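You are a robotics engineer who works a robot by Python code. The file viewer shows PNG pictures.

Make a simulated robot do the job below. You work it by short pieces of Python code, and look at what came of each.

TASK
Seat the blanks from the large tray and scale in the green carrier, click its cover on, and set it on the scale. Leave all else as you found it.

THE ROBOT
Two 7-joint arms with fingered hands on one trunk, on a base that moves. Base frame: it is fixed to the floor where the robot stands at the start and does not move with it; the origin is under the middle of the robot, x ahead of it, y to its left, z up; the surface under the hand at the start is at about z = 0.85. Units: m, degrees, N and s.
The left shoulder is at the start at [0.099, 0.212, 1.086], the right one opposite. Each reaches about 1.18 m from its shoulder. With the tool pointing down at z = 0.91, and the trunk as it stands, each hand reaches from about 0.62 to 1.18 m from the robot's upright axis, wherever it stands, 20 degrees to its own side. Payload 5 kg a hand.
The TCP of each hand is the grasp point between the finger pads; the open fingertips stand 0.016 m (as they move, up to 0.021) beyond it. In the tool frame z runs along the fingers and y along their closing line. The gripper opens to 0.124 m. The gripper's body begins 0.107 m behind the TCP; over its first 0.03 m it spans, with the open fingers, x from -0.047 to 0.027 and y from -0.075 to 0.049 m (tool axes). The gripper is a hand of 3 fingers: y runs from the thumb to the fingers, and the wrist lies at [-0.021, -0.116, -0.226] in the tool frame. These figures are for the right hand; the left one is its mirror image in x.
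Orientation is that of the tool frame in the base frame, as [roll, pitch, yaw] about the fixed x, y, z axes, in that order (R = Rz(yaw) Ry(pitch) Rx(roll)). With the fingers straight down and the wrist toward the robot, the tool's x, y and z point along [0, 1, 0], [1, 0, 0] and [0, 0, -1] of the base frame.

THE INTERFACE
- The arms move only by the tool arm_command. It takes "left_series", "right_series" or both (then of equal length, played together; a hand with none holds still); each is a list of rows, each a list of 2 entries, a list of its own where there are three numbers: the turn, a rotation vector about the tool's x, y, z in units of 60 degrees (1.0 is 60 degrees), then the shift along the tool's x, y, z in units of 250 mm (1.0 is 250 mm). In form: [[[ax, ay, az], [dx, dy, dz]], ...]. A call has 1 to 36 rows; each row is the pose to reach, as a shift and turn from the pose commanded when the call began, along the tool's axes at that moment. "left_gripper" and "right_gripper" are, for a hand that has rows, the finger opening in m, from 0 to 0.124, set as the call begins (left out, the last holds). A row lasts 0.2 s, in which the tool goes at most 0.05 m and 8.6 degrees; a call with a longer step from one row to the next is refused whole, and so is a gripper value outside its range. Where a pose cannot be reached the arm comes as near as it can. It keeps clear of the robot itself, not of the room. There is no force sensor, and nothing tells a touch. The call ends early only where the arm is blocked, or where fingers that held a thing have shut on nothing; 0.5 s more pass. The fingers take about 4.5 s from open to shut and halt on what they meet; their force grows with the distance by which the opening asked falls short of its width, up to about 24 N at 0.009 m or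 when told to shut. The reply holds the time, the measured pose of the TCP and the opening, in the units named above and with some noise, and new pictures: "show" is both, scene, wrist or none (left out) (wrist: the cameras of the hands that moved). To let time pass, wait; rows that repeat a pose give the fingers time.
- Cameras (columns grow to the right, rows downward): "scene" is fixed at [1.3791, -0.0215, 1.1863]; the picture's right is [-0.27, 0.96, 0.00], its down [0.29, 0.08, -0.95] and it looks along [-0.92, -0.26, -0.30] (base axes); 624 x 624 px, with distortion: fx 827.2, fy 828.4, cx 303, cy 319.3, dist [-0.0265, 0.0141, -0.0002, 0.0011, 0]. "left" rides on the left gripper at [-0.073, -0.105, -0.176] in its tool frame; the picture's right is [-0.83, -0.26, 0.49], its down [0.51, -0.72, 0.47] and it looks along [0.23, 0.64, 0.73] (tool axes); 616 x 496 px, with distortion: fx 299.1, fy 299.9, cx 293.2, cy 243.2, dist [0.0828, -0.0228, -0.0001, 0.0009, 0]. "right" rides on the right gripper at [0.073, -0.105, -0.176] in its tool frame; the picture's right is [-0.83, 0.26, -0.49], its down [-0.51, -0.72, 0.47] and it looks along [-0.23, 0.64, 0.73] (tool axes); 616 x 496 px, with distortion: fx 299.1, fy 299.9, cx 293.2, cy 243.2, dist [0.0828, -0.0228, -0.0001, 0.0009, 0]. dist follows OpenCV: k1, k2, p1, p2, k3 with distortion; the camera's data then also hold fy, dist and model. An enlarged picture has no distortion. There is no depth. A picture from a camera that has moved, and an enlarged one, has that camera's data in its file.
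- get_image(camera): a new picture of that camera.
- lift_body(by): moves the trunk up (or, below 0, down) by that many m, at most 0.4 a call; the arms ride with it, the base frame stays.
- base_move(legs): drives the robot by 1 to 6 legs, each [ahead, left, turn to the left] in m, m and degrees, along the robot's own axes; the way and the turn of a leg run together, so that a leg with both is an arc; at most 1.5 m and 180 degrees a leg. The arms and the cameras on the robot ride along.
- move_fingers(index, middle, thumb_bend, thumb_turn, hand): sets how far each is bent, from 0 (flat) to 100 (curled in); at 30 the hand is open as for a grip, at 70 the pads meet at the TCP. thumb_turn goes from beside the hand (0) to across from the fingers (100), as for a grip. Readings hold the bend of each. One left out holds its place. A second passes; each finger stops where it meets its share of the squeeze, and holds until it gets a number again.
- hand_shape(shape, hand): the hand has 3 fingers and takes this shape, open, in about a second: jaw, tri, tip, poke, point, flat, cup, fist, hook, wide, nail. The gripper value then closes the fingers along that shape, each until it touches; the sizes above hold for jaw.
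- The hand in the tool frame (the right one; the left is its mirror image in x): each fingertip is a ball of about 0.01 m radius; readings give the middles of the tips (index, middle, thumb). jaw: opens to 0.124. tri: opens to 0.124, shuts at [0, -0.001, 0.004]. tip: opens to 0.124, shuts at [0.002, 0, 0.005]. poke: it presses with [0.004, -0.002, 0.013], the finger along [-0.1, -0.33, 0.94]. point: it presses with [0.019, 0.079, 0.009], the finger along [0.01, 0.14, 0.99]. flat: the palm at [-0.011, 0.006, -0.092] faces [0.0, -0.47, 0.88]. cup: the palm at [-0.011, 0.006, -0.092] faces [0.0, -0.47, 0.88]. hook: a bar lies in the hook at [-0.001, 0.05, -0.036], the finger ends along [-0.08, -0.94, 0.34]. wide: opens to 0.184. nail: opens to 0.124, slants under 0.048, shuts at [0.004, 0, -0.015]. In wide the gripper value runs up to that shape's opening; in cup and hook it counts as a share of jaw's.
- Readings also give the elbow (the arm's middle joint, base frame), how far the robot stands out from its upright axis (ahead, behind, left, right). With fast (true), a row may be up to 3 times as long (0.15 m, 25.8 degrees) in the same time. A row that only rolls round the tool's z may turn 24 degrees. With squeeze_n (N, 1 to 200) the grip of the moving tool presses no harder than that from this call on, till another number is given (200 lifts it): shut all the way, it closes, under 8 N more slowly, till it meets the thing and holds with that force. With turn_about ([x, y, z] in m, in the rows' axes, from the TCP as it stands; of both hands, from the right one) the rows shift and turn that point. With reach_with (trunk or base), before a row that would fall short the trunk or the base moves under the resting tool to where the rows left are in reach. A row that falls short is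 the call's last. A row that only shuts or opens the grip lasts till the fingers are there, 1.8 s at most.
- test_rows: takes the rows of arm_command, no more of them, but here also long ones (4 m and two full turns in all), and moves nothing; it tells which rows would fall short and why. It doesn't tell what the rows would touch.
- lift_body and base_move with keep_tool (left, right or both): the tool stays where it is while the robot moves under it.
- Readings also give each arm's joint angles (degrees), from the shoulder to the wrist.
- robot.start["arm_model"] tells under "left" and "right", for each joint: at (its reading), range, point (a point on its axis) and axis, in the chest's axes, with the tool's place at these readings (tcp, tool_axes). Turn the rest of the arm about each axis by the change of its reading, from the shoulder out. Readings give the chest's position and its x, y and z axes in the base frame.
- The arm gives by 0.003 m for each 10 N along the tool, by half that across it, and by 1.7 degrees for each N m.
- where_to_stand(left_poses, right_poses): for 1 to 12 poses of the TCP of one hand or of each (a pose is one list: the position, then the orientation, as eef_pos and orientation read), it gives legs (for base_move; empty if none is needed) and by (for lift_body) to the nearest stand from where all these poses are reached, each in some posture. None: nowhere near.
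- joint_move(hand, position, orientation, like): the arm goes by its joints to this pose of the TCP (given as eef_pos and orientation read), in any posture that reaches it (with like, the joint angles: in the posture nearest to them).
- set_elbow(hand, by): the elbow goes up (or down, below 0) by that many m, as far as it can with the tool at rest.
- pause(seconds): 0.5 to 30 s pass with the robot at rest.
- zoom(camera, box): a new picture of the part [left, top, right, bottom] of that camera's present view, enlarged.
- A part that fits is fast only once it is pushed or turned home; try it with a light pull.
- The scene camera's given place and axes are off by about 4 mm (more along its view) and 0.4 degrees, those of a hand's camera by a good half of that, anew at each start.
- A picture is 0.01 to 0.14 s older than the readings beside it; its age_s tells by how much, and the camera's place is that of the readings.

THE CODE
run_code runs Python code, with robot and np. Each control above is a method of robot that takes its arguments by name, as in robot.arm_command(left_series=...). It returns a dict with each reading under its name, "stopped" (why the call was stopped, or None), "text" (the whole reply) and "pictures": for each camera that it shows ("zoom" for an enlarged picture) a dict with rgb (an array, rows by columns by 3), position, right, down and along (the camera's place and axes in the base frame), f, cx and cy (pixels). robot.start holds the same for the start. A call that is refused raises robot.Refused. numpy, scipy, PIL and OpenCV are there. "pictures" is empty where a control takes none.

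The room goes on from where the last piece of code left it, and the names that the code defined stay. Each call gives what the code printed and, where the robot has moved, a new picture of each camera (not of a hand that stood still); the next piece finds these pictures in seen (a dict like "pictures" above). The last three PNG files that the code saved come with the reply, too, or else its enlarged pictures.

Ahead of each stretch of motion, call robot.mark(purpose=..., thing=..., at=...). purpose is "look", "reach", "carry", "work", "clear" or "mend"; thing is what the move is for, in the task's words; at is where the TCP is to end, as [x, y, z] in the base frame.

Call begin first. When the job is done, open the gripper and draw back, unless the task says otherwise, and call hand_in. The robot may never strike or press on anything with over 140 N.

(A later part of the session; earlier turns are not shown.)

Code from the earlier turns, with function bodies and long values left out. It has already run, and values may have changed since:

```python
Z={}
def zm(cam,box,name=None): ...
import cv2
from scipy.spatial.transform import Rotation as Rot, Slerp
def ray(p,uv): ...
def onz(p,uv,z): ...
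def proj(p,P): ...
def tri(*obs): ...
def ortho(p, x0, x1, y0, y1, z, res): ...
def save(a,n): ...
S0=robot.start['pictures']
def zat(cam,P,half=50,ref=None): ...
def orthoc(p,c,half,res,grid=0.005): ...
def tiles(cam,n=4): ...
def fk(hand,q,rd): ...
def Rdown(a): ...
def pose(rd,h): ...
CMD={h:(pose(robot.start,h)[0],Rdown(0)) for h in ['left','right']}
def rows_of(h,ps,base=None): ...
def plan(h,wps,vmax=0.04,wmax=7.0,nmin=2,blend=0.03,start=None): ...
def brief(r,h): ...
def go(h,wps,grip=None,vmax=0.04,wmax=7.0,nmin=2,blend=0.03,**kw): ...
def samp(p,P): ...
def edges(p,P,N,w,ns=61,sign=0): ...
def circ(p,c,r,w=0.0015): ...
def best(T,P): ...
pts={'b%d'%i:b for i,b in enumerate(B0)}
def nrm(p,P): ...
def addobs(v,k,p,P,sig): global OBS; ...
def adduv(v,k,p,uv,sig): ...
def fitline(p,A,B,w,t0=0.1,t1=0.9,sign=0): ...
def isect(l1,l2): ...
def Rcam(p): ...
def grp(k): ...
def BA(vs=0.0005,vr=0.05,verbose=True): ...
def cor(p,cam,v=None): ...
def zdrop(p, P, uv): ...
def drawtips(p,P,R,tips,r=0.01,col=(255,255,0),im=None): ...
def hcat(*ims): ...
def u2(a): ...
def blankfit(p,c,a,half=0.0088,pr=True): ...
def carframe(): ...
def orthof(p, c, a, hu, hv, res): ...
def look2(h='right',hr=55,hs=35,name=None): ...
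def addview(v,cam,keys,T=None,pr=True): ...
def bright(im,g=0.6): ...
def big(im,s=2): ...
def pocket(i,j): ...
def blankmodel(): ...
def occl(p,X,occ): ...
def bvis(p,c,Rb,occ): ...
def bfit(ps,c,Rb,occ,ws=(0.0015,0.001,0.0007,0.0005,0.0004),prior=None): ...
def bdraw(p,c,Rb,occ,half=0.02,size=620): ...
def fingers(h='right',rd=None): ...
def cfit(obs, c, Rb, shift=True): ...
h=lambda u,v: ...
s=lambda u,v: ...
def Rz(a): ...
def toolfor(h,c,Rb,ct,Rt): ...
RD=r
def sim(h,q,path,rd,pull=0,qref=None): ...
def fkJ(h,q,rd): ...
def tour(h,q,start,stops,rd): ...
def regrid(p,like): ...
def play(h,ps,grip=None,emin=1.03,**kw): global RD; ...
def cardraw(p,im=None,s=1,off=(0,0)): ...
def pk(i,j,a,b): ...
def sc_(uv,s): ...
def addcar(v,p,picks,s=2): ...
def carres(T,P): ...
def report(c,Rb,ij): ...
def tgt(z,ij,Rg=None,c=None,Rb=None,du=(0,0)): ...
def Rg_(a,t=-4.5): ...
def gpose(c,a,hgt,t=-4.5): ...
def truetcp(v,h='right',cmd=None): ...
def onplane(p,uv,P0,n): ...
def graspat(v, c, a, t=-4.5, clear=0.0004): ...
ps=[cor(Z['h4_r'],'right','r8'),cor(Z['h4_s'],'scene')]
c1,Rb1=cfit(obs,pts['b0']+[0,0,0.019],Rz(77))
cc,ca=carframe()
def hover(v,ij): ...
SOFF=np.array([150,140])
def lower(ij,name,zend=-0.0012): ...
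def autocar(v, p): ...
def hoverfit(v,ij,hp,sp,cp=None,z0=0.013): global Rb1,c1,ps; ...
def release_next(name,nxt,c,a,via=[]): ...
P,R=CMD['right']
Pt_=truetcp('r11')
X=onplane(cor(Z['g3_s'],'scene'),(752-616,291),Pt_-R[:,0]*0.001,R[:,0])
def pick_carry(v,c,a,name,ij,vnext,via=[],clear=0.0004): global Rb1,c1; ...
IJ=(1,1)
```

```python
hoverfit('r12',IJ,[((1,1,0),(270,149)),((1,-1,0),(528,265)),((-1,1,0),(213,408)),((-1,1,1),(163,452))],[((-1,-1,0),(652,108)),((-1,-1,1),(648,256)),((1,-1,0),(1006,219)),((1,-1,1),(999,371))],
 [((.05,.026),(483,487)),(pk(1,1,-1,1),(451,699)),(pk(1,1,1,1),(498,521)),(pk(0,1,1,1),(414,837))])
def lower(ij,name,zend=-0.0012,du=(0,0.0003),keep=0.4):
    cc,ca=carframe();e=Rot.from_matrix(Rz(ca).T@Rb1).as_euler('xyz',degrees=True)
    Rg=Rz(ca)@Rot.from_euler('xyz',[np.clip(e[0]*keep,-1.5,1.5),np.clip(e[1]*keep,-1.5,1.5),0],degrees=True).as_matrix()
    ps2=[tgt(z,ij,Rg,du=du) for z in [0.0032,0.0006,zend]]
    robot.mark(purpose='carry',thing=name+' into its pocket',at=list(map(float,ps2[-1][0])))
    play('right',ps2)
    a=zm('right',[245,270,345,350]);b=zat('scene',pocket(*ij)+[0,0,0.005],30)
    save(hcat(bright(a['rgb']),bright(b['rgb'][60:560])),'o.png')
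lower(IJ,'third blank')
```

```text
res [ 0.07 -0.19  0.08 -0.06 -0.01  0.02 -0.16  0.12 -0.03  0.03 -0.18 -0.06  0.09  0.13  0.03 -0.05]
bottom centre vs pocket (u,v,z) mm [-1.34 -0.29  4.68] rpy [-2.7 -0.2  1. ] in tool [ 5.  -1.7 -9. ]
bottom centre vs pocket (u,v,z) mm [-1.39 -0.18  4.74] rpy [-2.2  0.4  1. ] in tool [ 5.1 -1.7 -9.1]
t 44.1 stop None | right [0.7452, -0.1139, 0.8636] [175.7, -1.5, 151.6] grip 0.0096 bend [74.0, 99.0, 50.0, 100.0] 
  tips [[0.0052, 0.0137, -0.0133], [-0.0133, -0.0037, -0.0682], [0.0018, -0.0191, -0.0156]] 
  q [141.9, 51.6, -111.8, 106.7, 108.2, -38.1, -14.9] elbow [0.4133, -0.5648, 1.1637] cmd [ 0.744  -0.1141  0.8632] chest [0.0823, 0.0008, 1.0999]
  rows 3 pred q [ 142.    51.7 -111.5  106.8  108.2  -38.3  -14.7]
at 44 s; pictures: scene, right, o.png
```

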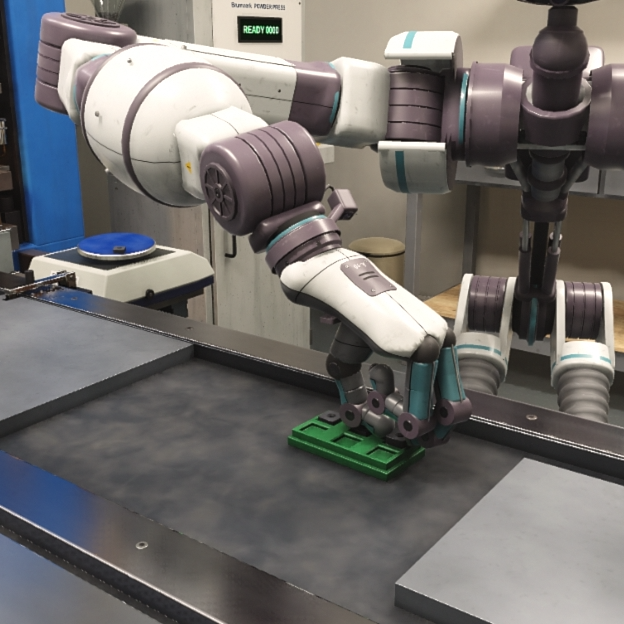

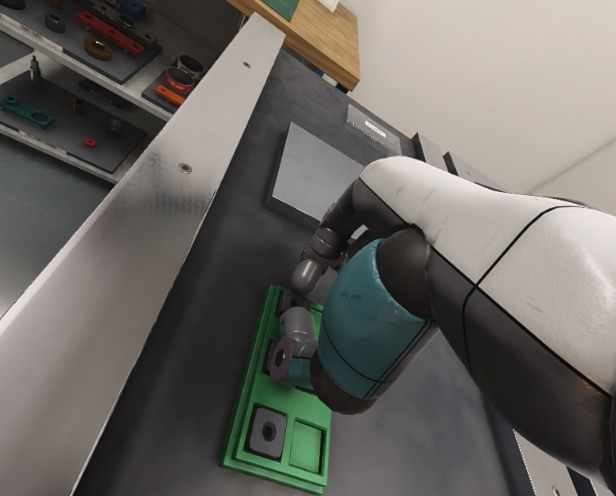

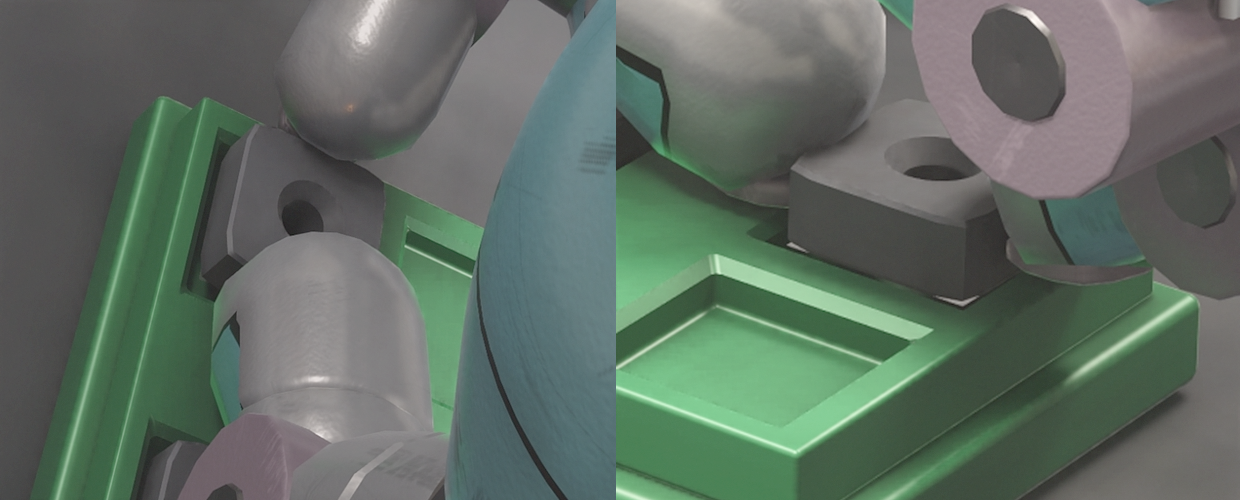

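```python
def lowfit(v,ij,cp,hp,sp):
    global c1,Rb1,ps
    addview(v,'right',['s4','s0'],pr=False)
    a=zm('right',[245,270,345,350]);b=zat('scene',LASTB,30)
    addcar(v,a,cp,s=1);BA(0.001,0.08,verbose=False)
    ps=[cor(a,'right',v),cor(b,'scene')]
    obs=[(ps[0],k,sc_(uv,2)+[120,50]) for k,uv in hp]+[(ps[1],k,np.array(uv)+[-616,60]) for k,uv in sp]
    cc,ca=carframe()
    c1,Rb1=cfit(obs,pocket(*ij)+[0,0,0.006],Rz(ca));report(c1,Rb1,ij)
    c2,Rb2,e=bfit(ps,c1,Rb1,fingers(),ws=(0.0006,0.0004,0.0004));report(c2,Rb2,ij)
    c1,Rb1=c2,Rb2
    save(hcat(*[bdraw(p,c2,Rb2,fingers()) for p in ps]),'o.png')
LASTB=pocket(*IJ)+[0,0,0.005]
lowfit('r13',IJ,[((.05,.026),(204,97)),(pk(1,1,-1,1),(181,291)),(pk(1,1,1,1),(216,129)),(pk(0,1,1,1),(151,415)),(pk(1,-1,1,1),(407,216))],
[((1,1,0),(270,149)),((1,-1,0),(528,265)),((-1,1,0),(213,408)),((-1,1,1),(163,452))],[((-1,-1,0),(790,172)),((-1,-1,1),(788,245)),((1,-1,0),(966,227)),((1,-1,1),(963,302))])
```

```text
res [ 0.12 -0.14  0.1  -0.   -0.02  0.1  -0.16  0.15  0.02 -0.03  0.01 -0.1   0.04  0.14  0.06 -0.02]
bottom centre vs pocket (u,v,z) mm [ 0.77 -0.12 -0.68] rpy [-1.3 -0.8 -0. ] in tool [ 4.7 -0.9 -9.6]
bottom centre vs pocket (u,v,z) mm [ 0.7   0.11 -0.41] rpy [0.5 0.  0.5] in tool [ 4.7 -0.9 -9.8]
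at 44 s; pictures: o.png
```

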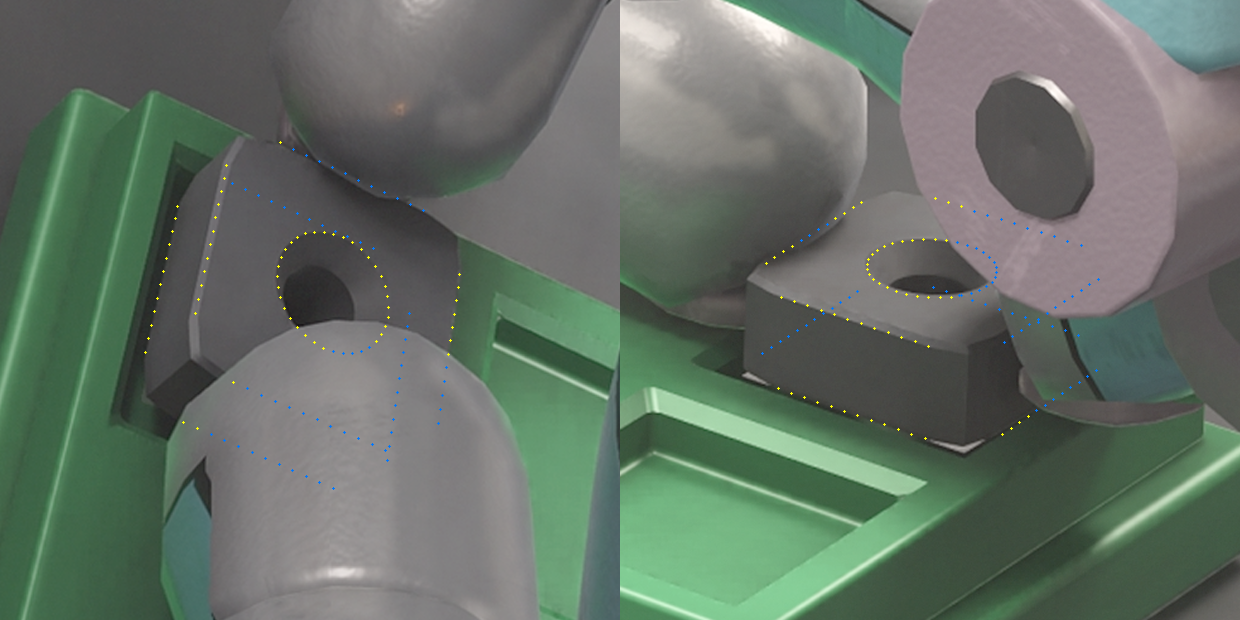

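```python
a=ortho(cor(S0['right'],'right','r0'),0.3,0.95,-1.1,-0.3,0.868,0.00125)
b=ortho(cor(S0['scene'],'scene'),0.3,0.95,-1.1,-0.3,0.868,0.00125)
for im in (a,b):
    for x in np.arange(0.3,0.95,0.1): cv2.line(im,(0,int((0.95-x)/0.00125)),(639,int((0.95-x)/0.00125)),(255,255,0),1);cv2.putText(im,'%.1f'%x,(2,int((0.95-x)/0.00125)-2),0,0.4,(255,0,0))
    for y in np.arange(-1.1,-0.3,0.1): cv2.line(im,(int((-0.3-y)/0.00125),0),(int((-0.3-y)/0.00125),519),(255,255,0),1);cv2.putText(im,'%.1f'%y,(int((-0.3-y)/0.00125)+2,12),0,0.4,(255,0,0))
save(hcat(a,b),'o.png')
Z['fix']=zm('scene',[0,235,105,335]);Z['s_sc3']=zm('scene',[65,200,170,300])
save(hcat(Z['fix']['rgb'],Z['s_sc3']['rgb']),'o2.png')
```

```text
at 44 s; pictures: o.png, o2.png
```

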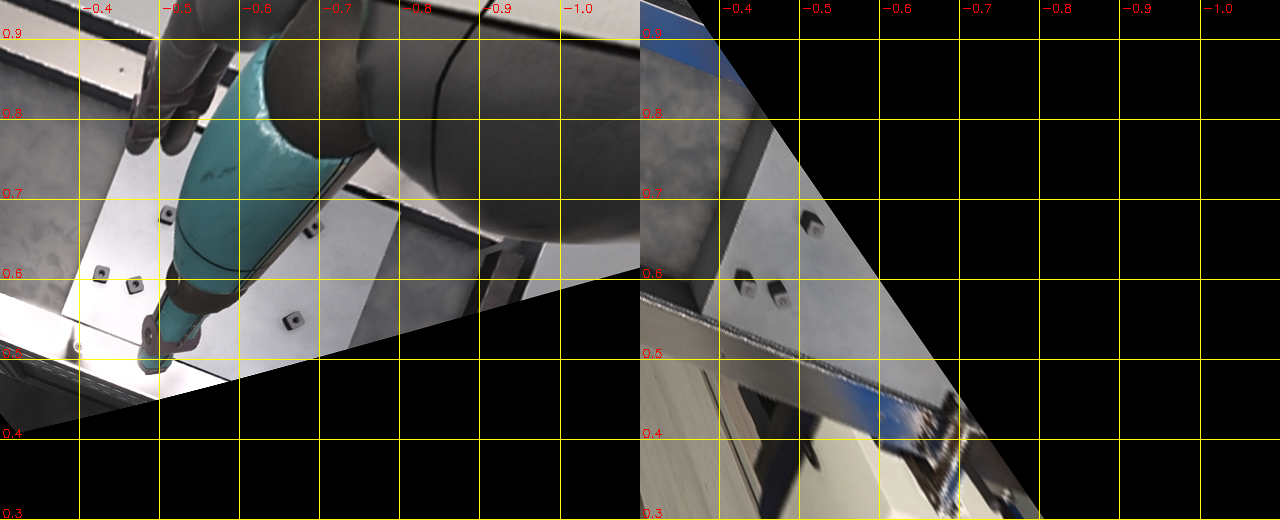

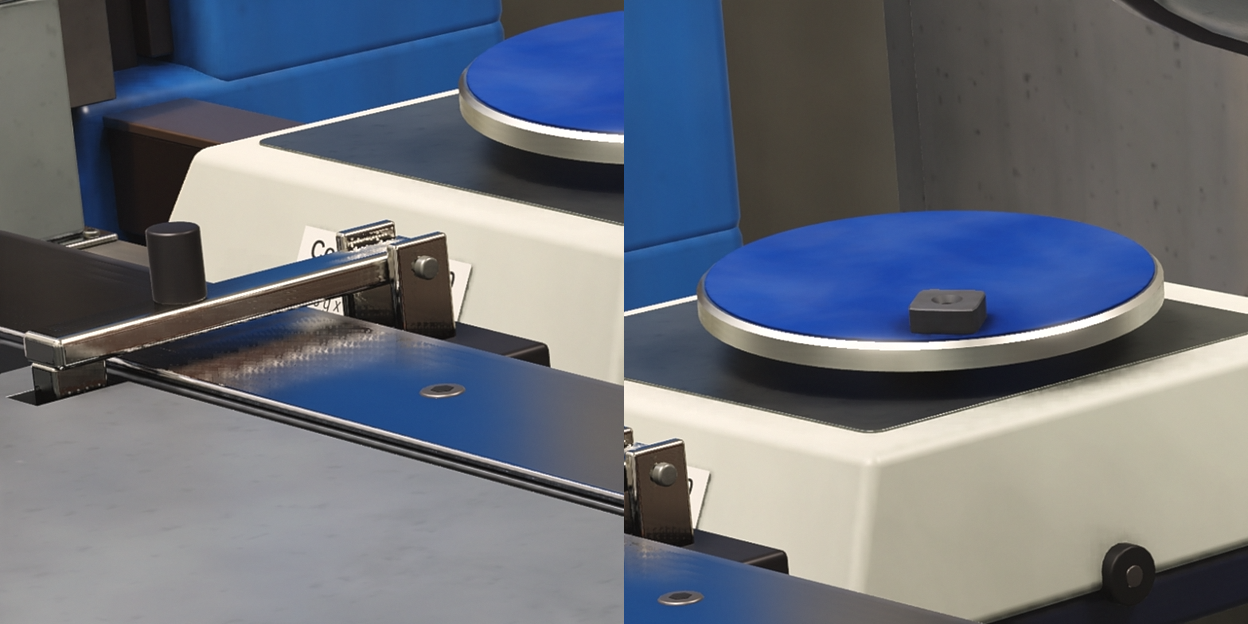

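```python
P,R=CMD['right'];P=P-u2(ca)*0.0006
r=play('right',[(P,R)])
release_next('third blank','fourth blank on the large tray',pts['b3'],38.6)
o=addview('r14','right',['b3','b4','s1','s5'])
blankfit(cor(o['b3'],'right'),pts['b3'],38.6);save(bright(o['b3']['rgb']),'o.png')
```

```text
t 44.6 stop None | right [0.7436, -0.1138, 0.8621] [175.7, -1.5, 151.6] grip 0.0096 bend [74.0, 99.0, 50.0, 100.0] 
  tips [[0.0052, 0.0137, -0.0133], [-0.0133, -0.0037, -0.0682], [0.0018, -0.0191, -0.0156]] 
  q [142.0, 51.7, -111.9, 106.9, 108.0, -38.1, -14.7] elbow [0.4124, -0.5682, 1.1645] cmd [ 0.7438 -0.1147  0.8632] chest [0.0827, 0.0007, 1.0997]
  rows 1 pred q [ 141.9   51.8 -111.8  106.9  108.2  -38.   -14.9]
t 46.2 stop None | right [0.7429, -0.1139, 0.8632] [175.8, -1.5, 151.6] grip 0.0326 bend [71.0, 93.0, 50.0, 100.0] 
  tips [[0.0039, 0.0227, -0.0155], [-0.0132, -0.004, -0.0586], [0.004, -0.0285, -0.0179]] 
  q [142.1, 51.6, -111.9, 106.9, 108.1, -38.2, -14.7] elbow [0.4129, -0.5642, 1.1635] cmd [ 0.7438 -0.1147  0.8632] chest [0.0826, 0.0007, 1.0997]
  rows 1 pred q [ 141.9   51.9 -111.8  106.9  108.2  -38.   -14.9]
t 50.9 stop None | right [0.6669, -0.6922, 0.8744] [175.3, 0.1, 125.5] grip 0.0279 bend [71.0, 93.0, 50.0, 100.0] 
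  tips [[0.0039, 0.0227, -0.0155], [-0.0142, -0.0039, -0.0572], [0.0029, -0.0235, -0.0162]] 
  q [139.6, 89.7, -103.0, 81.7, 121.4, -61.5, -51.5] elbow [0.1366, -0.6911, 1.0859] cmd [ 0.6668 -0.6909  0.8751] chest [0.0827, 0.0004, 1.0972]
  rows 21 pred q [ 147.3   89.5 -111.1   81.6  121.5  -61.4  -51.7]
r14 b3 off [-1.64  1.2 ] r 4.14 e 0.03 True
r14 b4 off [-1.18  0.94] r 4.16 e 0.01 True
c [ 0.6627 -0.6874  0.8751] r 4.2 ang 39.7 dev [-1.1 -0.3  1.   3.1] half [8.62 8.92 8.76 9.08]
at 51 s; pictures: scene, right, o2.png, o.png
```

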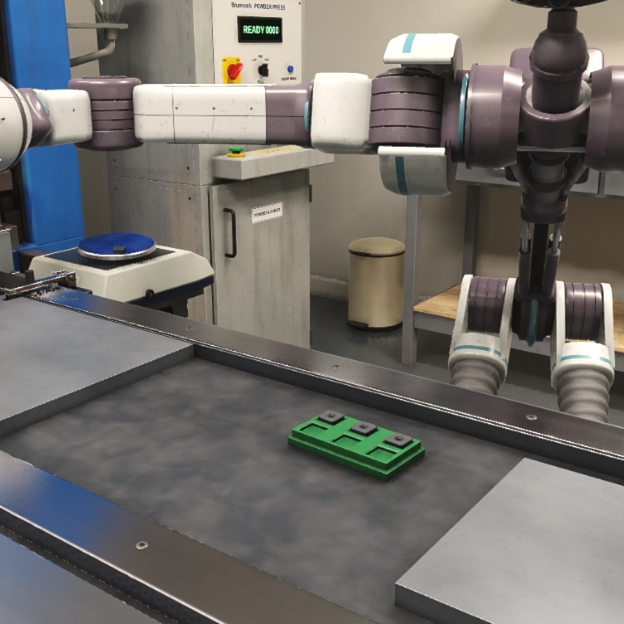

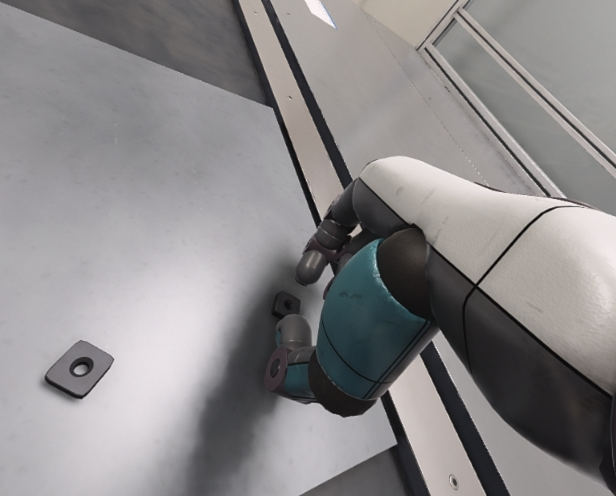

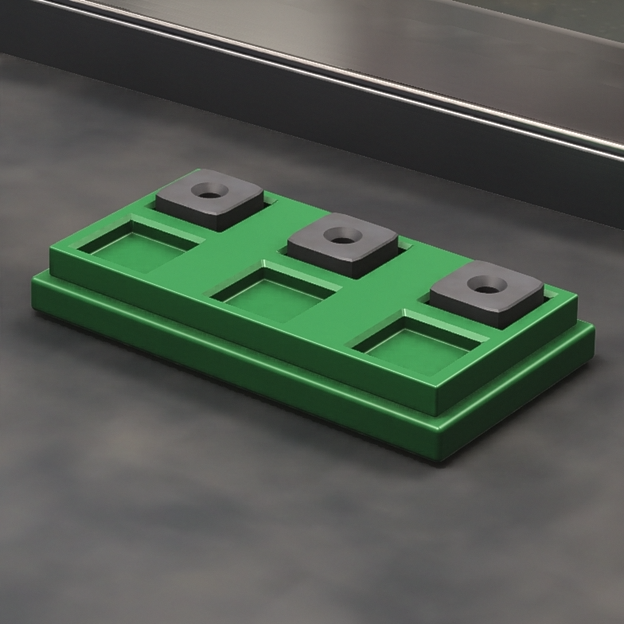

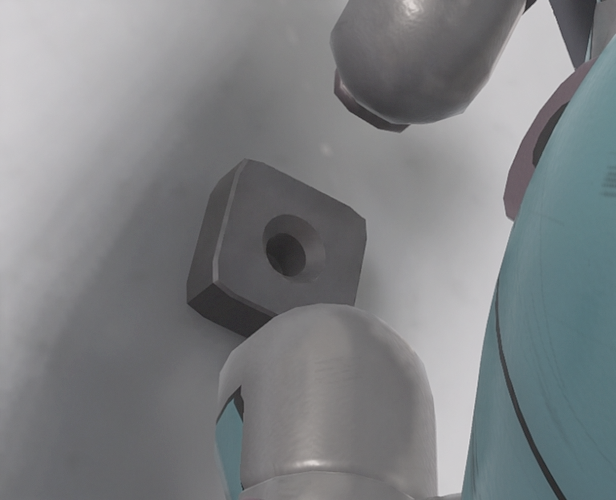

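```python
addview('r14','right',['s3','s2'])
BA(0.001,0.08,verbose=False);print('true-cmd',truetcp('r14')-CMD['right'][0],pts['b3'],pts['b4'])
blankfit(cor(o['b4'],'right','r14'),pts['b4'],28.6)
assert abs((truetcp('r14')-CMD['right'][0])[2])<0.0025
IJ=(1,-1)
pick_carry('r14',pts['b3'],39,'fourth blank',IJ,'r15',clear=0.0007)
```

```text
r14 s3 off [-3.59 -3.84] r 2.06 e 0.0 True
true-cmd [-0.0015 -0.0012 -0.001 ] [ 0.6629 -0.6863  0.8751] [ 0.548  -0.6627  0.8751]
c [ 0.548  -0.6627  0.8751] r 4.16 ang 28.9 dev [0.  0.  0.  0.3] half [9.   9.04 8.75 9.59]
step [ 0.0015  0.0034 -0.0084]
t 51.8 stop None | right [0.6679, -0.6876, 0.8656] [175.3, 0.1, 126.0] grip 0.0279 bend [71.0, 93.0, 50.0, 100.0] 
  tips [[0.0039, 0.0227, -0.0155], [-0.0142, -0.0039, -0.0572], [0.0029, -0.0235, -0.0162]] 
  q [138.8, 89.5, -103.2, 82.0, 121.8, -60.6, -52.1] elbow [0.1353, -0.6926, 1.0871] cmd [ 0.6684 -0.6875  0.8666] chest [0.0827, 0.0002, 1.0972]
  rows 3 pred q [ 139.1   89.3 -103.5   81.8  121.8  -60.8  -52.1]
t 53.4 stop None | right [0.6678, -0.6875, 0.8658] [175.3, 0.0, 126.0] grip 0.0111 bend [74.0, 96.0, 50.0, 100.0] 
  tips [[0.0059, 0.0147, -0.0142], [-0.0136, -0.0037, -0.0627], [0.0028, -0.0189, -0.016]] 
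  q [138.8, 89.5, -103.2, 82.0, 121.8, -60.6, -52.1] elbow [0.1353, -0.6926, 1.0871] cmd [ 0.6684 -0.6875  0.8666] chest [0.0828, 0.0003, 1.0972]
  rows 1 pred q [ 138.8   89.3 -103.2   81.8  121.7  -60.9  -52.1]
t 58.4 stop None | right [0.7687, -0.1238, 0.8726] [175.2, -0.2, 152.4] grip 0.0098 bend [74.0, 100.0, 50.0, 100.0] 
  tips [[0.0052, 0.0132, -0.0137], [-0.0135, -0.0031, -0.069], [0.0028, -0.0189, -0.016]] 
  q [137.1, 51.9, -104.1, 103.3, 107.3, -42.7, -17.8] elbow [0.4186, -0.5667, 1.1369] cmd [ 0.7679 -0.1233  0.8728] chest [0.0829, 0.0, 1.0968]
  rows 23 pred q [ 137.    51.9 -103.9  103.3  107.1  -43.   -17.9]
r15 s4 off [-0.22 -1.31] r 2.33 e 0.05 True
at 58 s; pictures: scene, right, o.png, o2.png, o3.png
```

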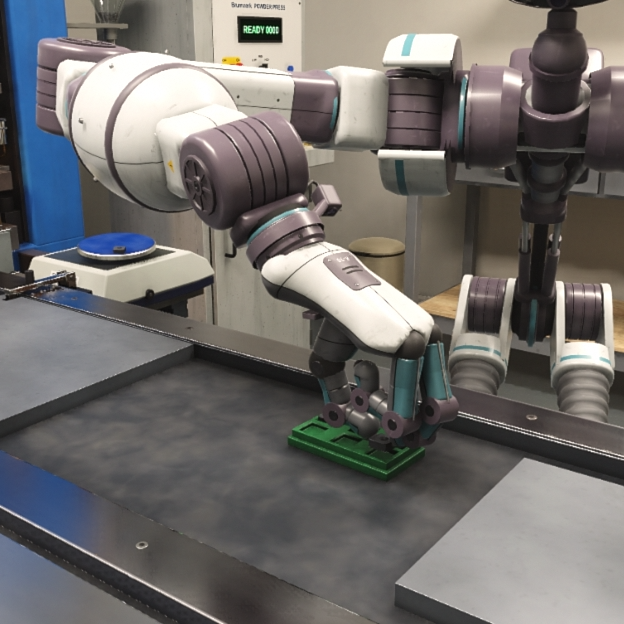

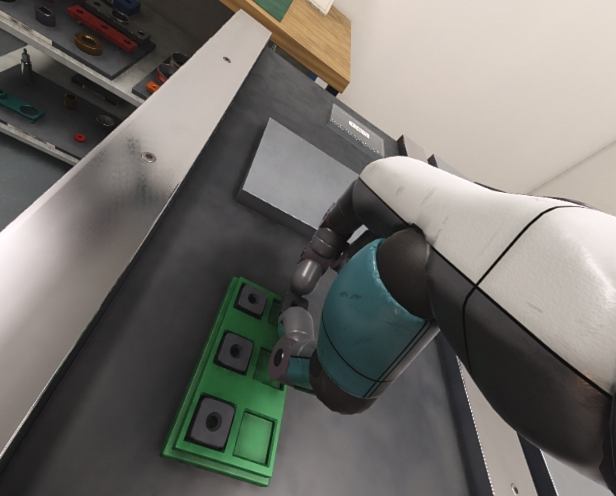

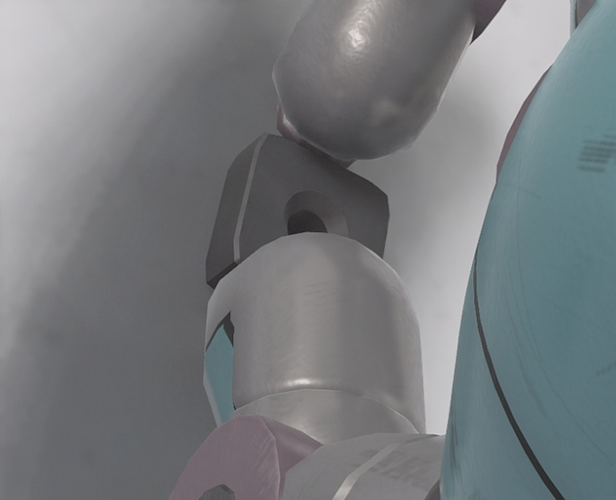

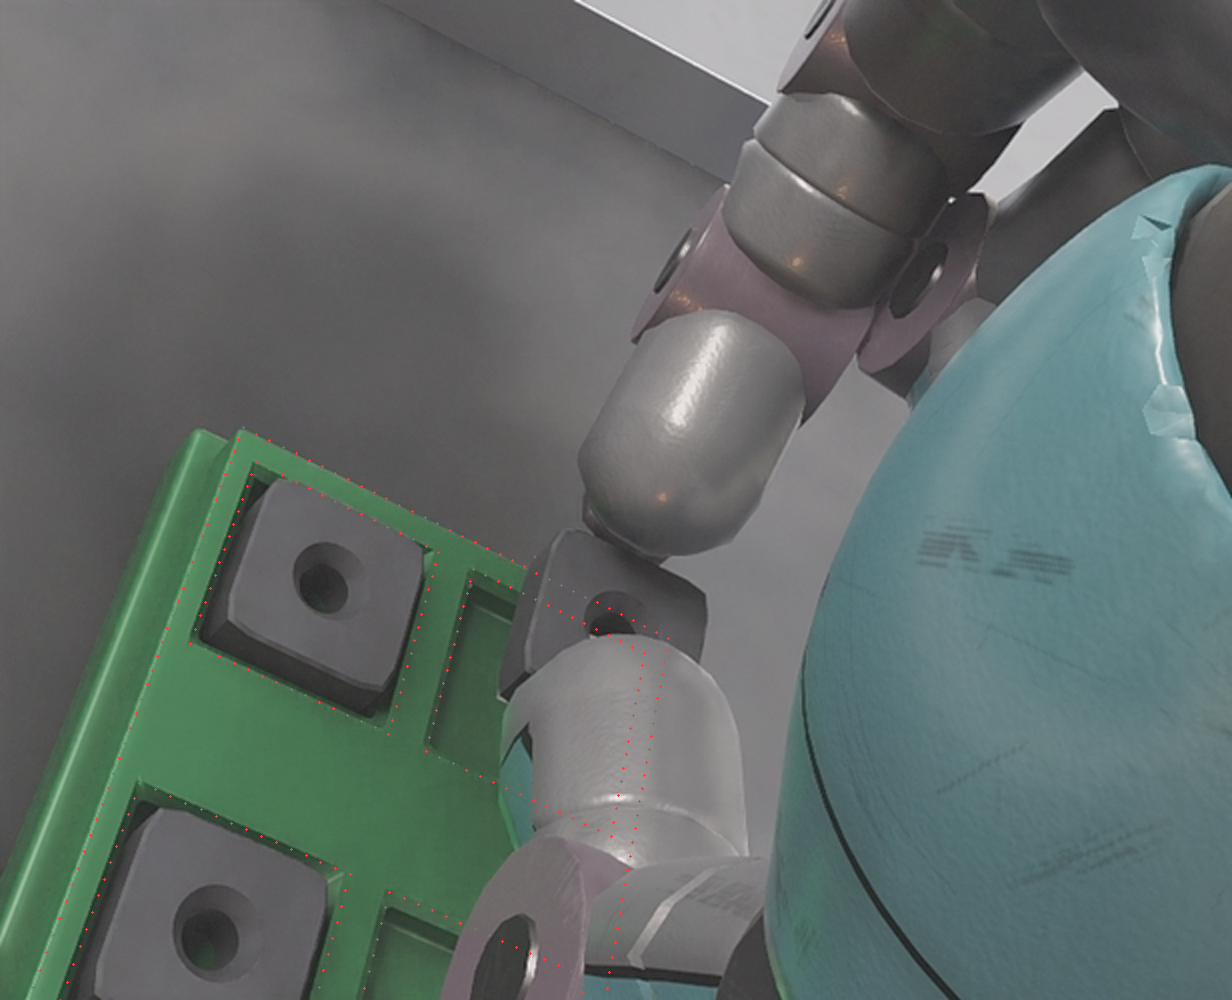

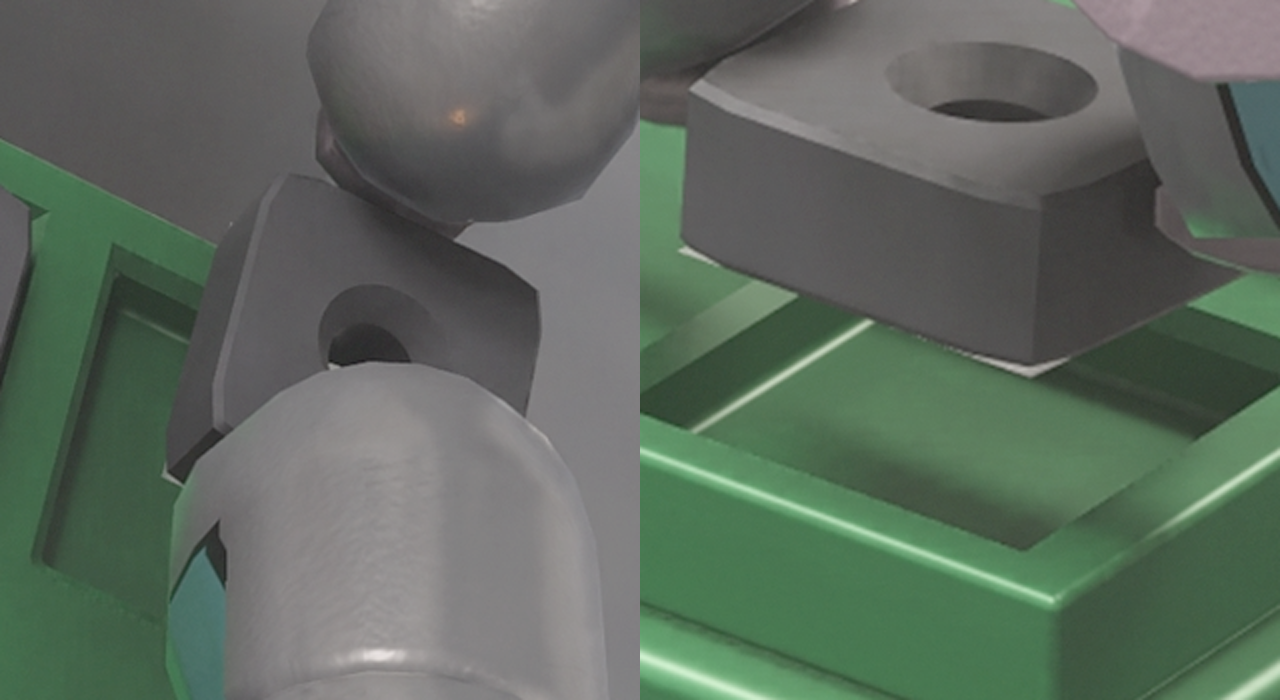

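```python
HP=[((1,1,0),(284,174)),((1,-1,0),(538,292)),((-1,1,0),(215,428)),((-1,1,1),(167,470))]
hoverfit('r15',IJ,HP,[((-1,-1,0),(690,92)),((-1,-1,1),(683,247)),((1,-1,0),(1040,207)),((1,-1,1),(1031,368))],
 [((.05,.026),(240,429)),(pk(1,1,-1,1),(190,644)),(pk(1,-1,1,1),(470,569)),(pk(0,1,1,1),(138,780)),(pk(1,-1,-1,1),(424,750)),(pk(0,-1,1,1),(385,891))])
LASTB=pocket(*IJ)+[0,0,0.005]
lower(IJ,'fourth blank',zend=-0.002,du=(0,0.0001))
```

```text
res [-0.02 -0.24  0.21  0.09 -0.03 -0.01 -0.13  0.2  -0.07  0.02 -0.06 -0.1   0.07  0.18  0.12 -0.08]
bottom centre vs pocket (u,v,z) mm [ 2.32 -1.71  7.3 ] rpy [-3.9 -1.3 -1.5] in tool [ 3.  -0.9 -8. ]
bottom centre vs pocket (u,v,z) mm [ 2.29 -1.55  7.32] rpy [-3.6 -0.6 -2.4] in tool [ 3.1 -0.9 -8. ]
t 59.3 stop None | right [0.7662, -0.1241, 0.864] [176.3, -2.3, 154.3] grip 0.0098 bend [74.0, 100.0, 50.0, 100.0] 
  tips [[0.0052, 0.0132, -0.0137], [-0.0135, -0.0031, -0.069], [0.0028, -0.0189, -0.016]] 
  q [135.4, 51.3, -102.8, 101.3, 111.1, -45.2, -22.0] elbow [0.423, -0.5652, 1.129] cmd [ 0.7653 -0.1246  0.8633] chest [0.0827, 0.0002, 1.0969]
  rows 3 pred q [ 135.5   51.4 -103.1  101.5  111.1  -44.8  -22.2]
at 59 s; pictures: scene, right, o.png
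```

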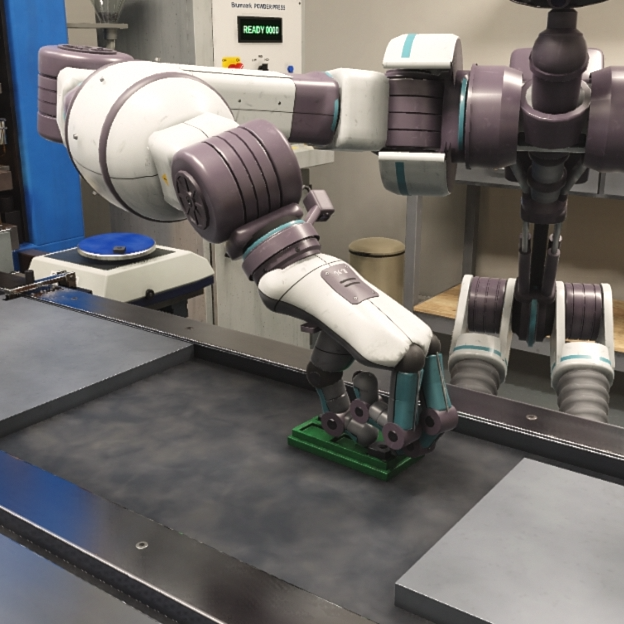

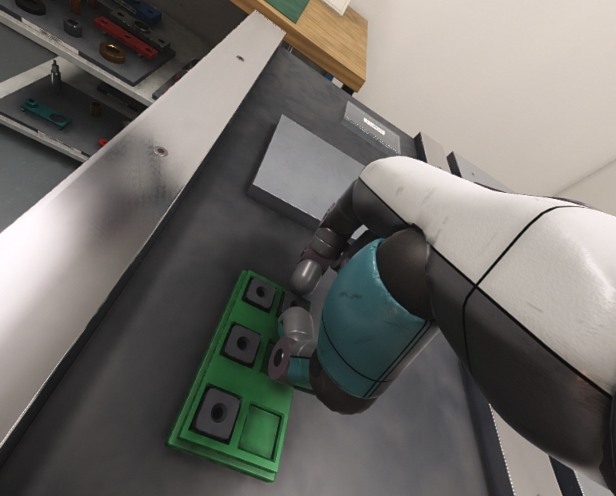

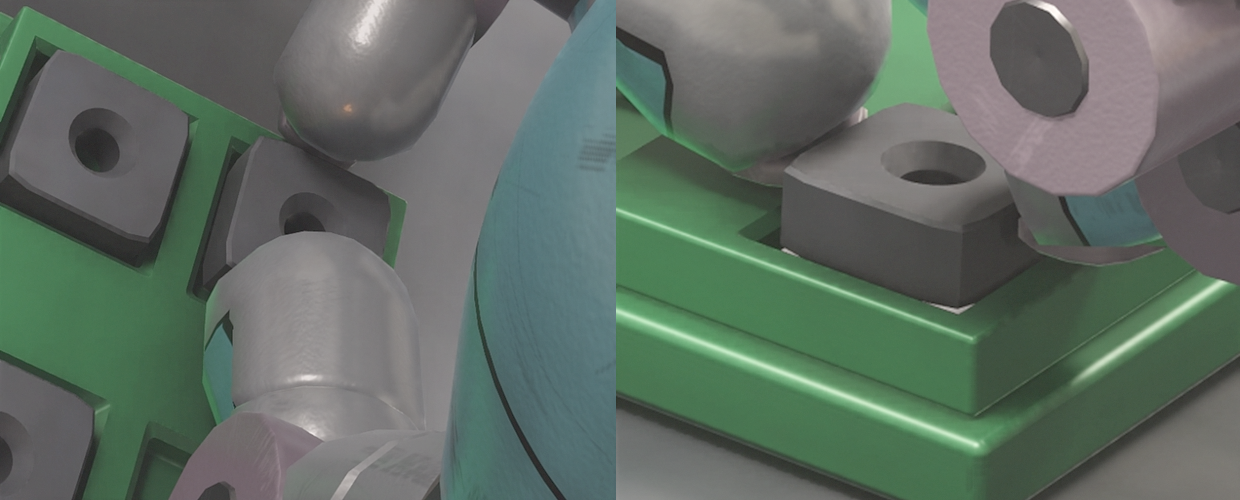

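```python
lowfit('r16',IJ,[((.05,.026),(24,7)),((.05,-.026),(407,201)),(pk(1,-1,-1,1),(185,294)),(pk(1,-1,1,1),(231,136)),(pk(0,-1,1,1),(150,423)),(pk(1,1,-1,-1),(149,272))],
HP,[((-1,-1,0),(784,172)),((-1,-1,1),(781,250)),((1,-1,0),(963,230)),((1,-1,1),(959,309))])
```

```text
res [-0.04 -0.25  0.21 -0.   -0.06  0.03 -0.12  0.18 -0.1   0.11 -0.03 -0.19 -0.    0.21  0.1  -0.08]
bottom centre vs pocket (u,v,z) mm [ 0.57  0.1  -1.15] rpy [-2.  -0.8  0.7] in tool [ 3.1 -0.2 -8.9]
bottom centre vs pocket (u,v,z) mm [ 0.46  0.29 -1.12] rpy [-1.3 -0.7 -0.4] in tool [ 3.3 -0.3 -8.9]
at 59 s; pictures: o.png
```

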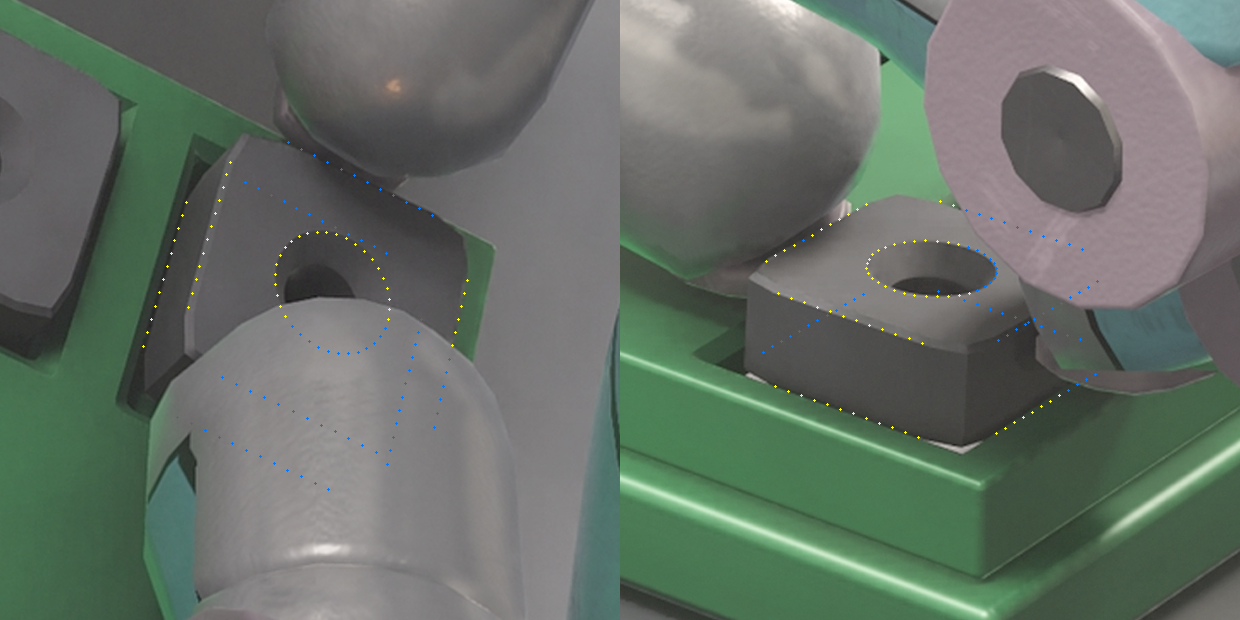

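```python
Pg,Rg=gpose(pts['b4'],25.9,0.011)
tour('right',RD['right_joint angles'],CMD['right'],[('b4',Pg,Rg)],RD)
o=sim('right',RD['right_joint angles'],plan('right',[(Pg,Rg)]),RD);assert min(x[1][2] for x in o)>1.035
release_next('fourth blank','fifth blank on the large tray',pts['b4'],28.9)
o=addview('r17','right',['b4','s1','s5','s3'])
blankfit(cor(o['b4'],'right'),pts['b4'],28.9);save(bright(o['b4']['rgb']),'o.png')
```

```text
b4 [ 143.  106. -101.  103.  109.  -60.  -34.] elbow [ 0.   -0.68  1.05] lowest [ 0.   -0.68  1.05] err 0.0
t 60.5 stop None | right [0.7663, -0.1239, 0.8639] [176.3, -2.3, 154.3] grip 0.026 bend [72.0, 94.0, 50.0, 100.0] 
  tips [[0.0042, 0.0231, -0.0152], [-0.0129, -0.0038, -0.0572], [0.002, -0.0237, -0.0153]] 
  q [135.4, 51.3, -102.8, 101.3, 111.0, -45.2, -22.0] elbow [0.423, -0.5652, 1.129] cmd [ 0.7653 -0.1246  0.8633] chest [0.0829, 0.0003, 1.0969]
  rows 1 pred q [ 135.3   51.4 -102.8  101.5  111.   -45.   -22.2]
t 65.2 stop None | right [0.5518, -0.6658, 0.8751] [175.3, 0.1, 116.0] grip 0.0263 bend [72.0, 93.0, 50.0, 100.0] 
  tips [[0.0042, 0.0231, -0.0152], [-0.013, -0.0043, -0.0572], [0.002, -0.0237, -0.0153]] 
  q [145.0, 106.6, -102.7, 102.7, 108.0, -60.5, -34.2] elbow [0.0058, -0.6802, 1.0448] cmd [ 0.5511 -0.6668  0.8751] chest [0.0826, 0.0003, 1.0972]
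  rows 21 pred q [ 144.7  106.5 -102.5  102.4  108.2  -60.5  -34.3]
r17 b4 off [-0.9   0.19] r 4.08 e 0.04 True
r17 s5 off [0.63 0.22] r 2.29 e 0.06 True
r17 s3 off [-4.42 -2.45] r 2.19 e 0.0 True
c [ 0.547  -0.6625  0.8752] r 4.07 ang 28.6 dev [ 0.1 -0.  -0.  -0.2] half [8.65 9.23 8.78 8.88]
at 65 s; pictures: scene, right, o2.png, o.png
```

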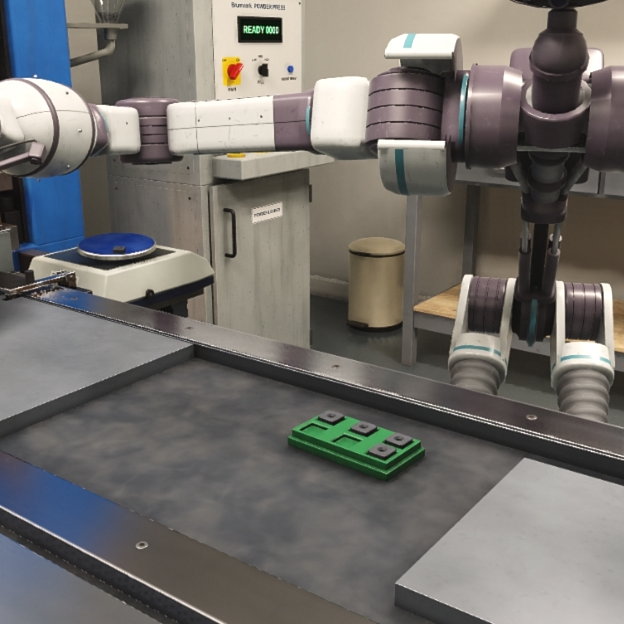

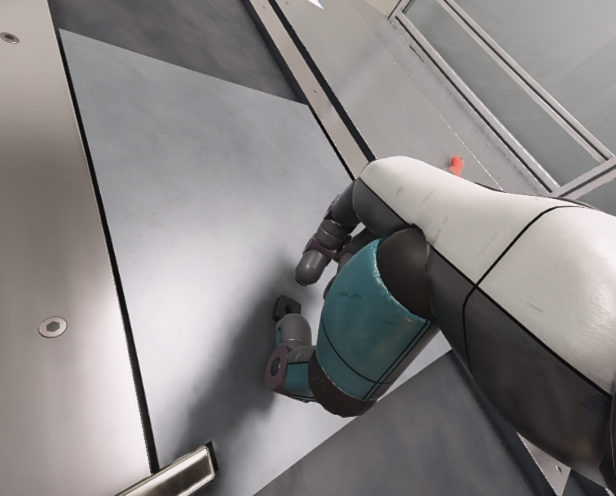

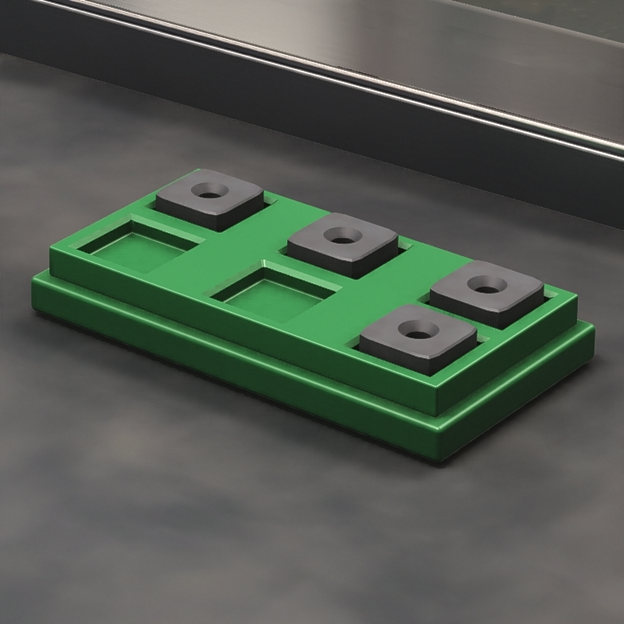

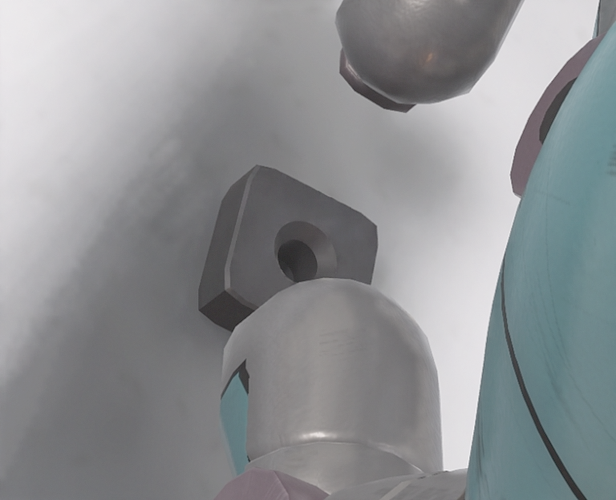

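```python
def grp(k): return 'far' if k in ('s2','s3','s6') else (k[0] if k[0] in 'bsck' else k)
BA(0.001,0.08,verbose=False);print('true-cmd',truetcp('r17')-CMD['right'][0],pts['b4'],pts['s3'],pts['s1'])
assert abs((truetcp('r17')-CMD['right'][0])[2])<0.0025
IJ=(0,-1)
pick_carry('r17',pts['b4'],28.8,'fifth blank',IJ,'r18',clear=0.0005)
```

```text
true-cmd [-0.001   0.0014  0.0005] [ 0.5476 -0.6627  0.8751] [ 0.8608 -0.4519  0.8689] [ 0.5169 -0.398   0.8717]
step [ 0.0009 -0.0003 -0.0102]
t 66.1 stop None | right [0.552, -0.6672, 0.8643] [175.4, 0.1, 116.0] grip 0.0263 bend [72.0, 93.0, 50.0, 100.0] 
  tips [[0.0042, 0.0231, -0.0152], [-0.013, -0.0043, -0.0572], [0.002, -0.0237, -0.0153]] 
  q [144.4, 106.4, -103.5, 102.4, 108.2, -59.2, -34.9] elbow [0.0041, -0.6794, 1.0467] cmd [ 0.5521 -0.6672  0.8649] chest [0.0828, 0.0003, 1.0971]
  rows 3 pred q [ 144.7  106.5 -103.8  102.3  108.1  -59.4  -34.8]
t 67.7 stop None | right [0.5518, -0.6672, 0.8646] [175.4, 0.1, 116.0] grip 0.0108 bend [74.0, 97.0, 50.0, 100.0] 
  tips [[0.0046, 0.0136, -0.0141], [-0.012, -0.0036, -0.0641], [0.0031, -0.0189, -0.0161]] 
  q [144.4, 106.4, -103.5, 102.5, 108.2, -59.2, -34.9] elbow [0.0041, -0.6794, 1.0467] cmd [ 0.5521 -0.6672  0.8649] chest [0.0828, 0.0003, 1.0971]
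  rows 1 pred q [ 144.4  106.5 -103.5  102.3  108.2  -59.3  -34.8]
t 72.5 stop None | right [0.752, -0.1572, 0.8718] [175.5, -0.2, 152.5] grip 0.0103 bend [74.0, 99.0, 50.0, 100.0] 
  tips [[0.0046, 0.0136, -0.0141], [-0.0122, -0.0042, -0.0679], [0.0039, -0.0198, -0.0155]] 
  q [137.4, 56.2, -104.1, 105.3, 108.7, -43.9, -21.0] elbow [0.3913, -0.5892, 1.1325] cmd [ 0.7535 -0.1588  0.8712] chest [0.0828, 0.0, 1.097]
  rows 22 pred q [ 137.5   56.1 -104.6  105.2  108.6  -43.7  -21.1]
r18 s4 off [0.7  0.59] r 2.36 e 0.04 True
at 73 s; pictures: scene, right, o.png, o2.png, o3.png
```

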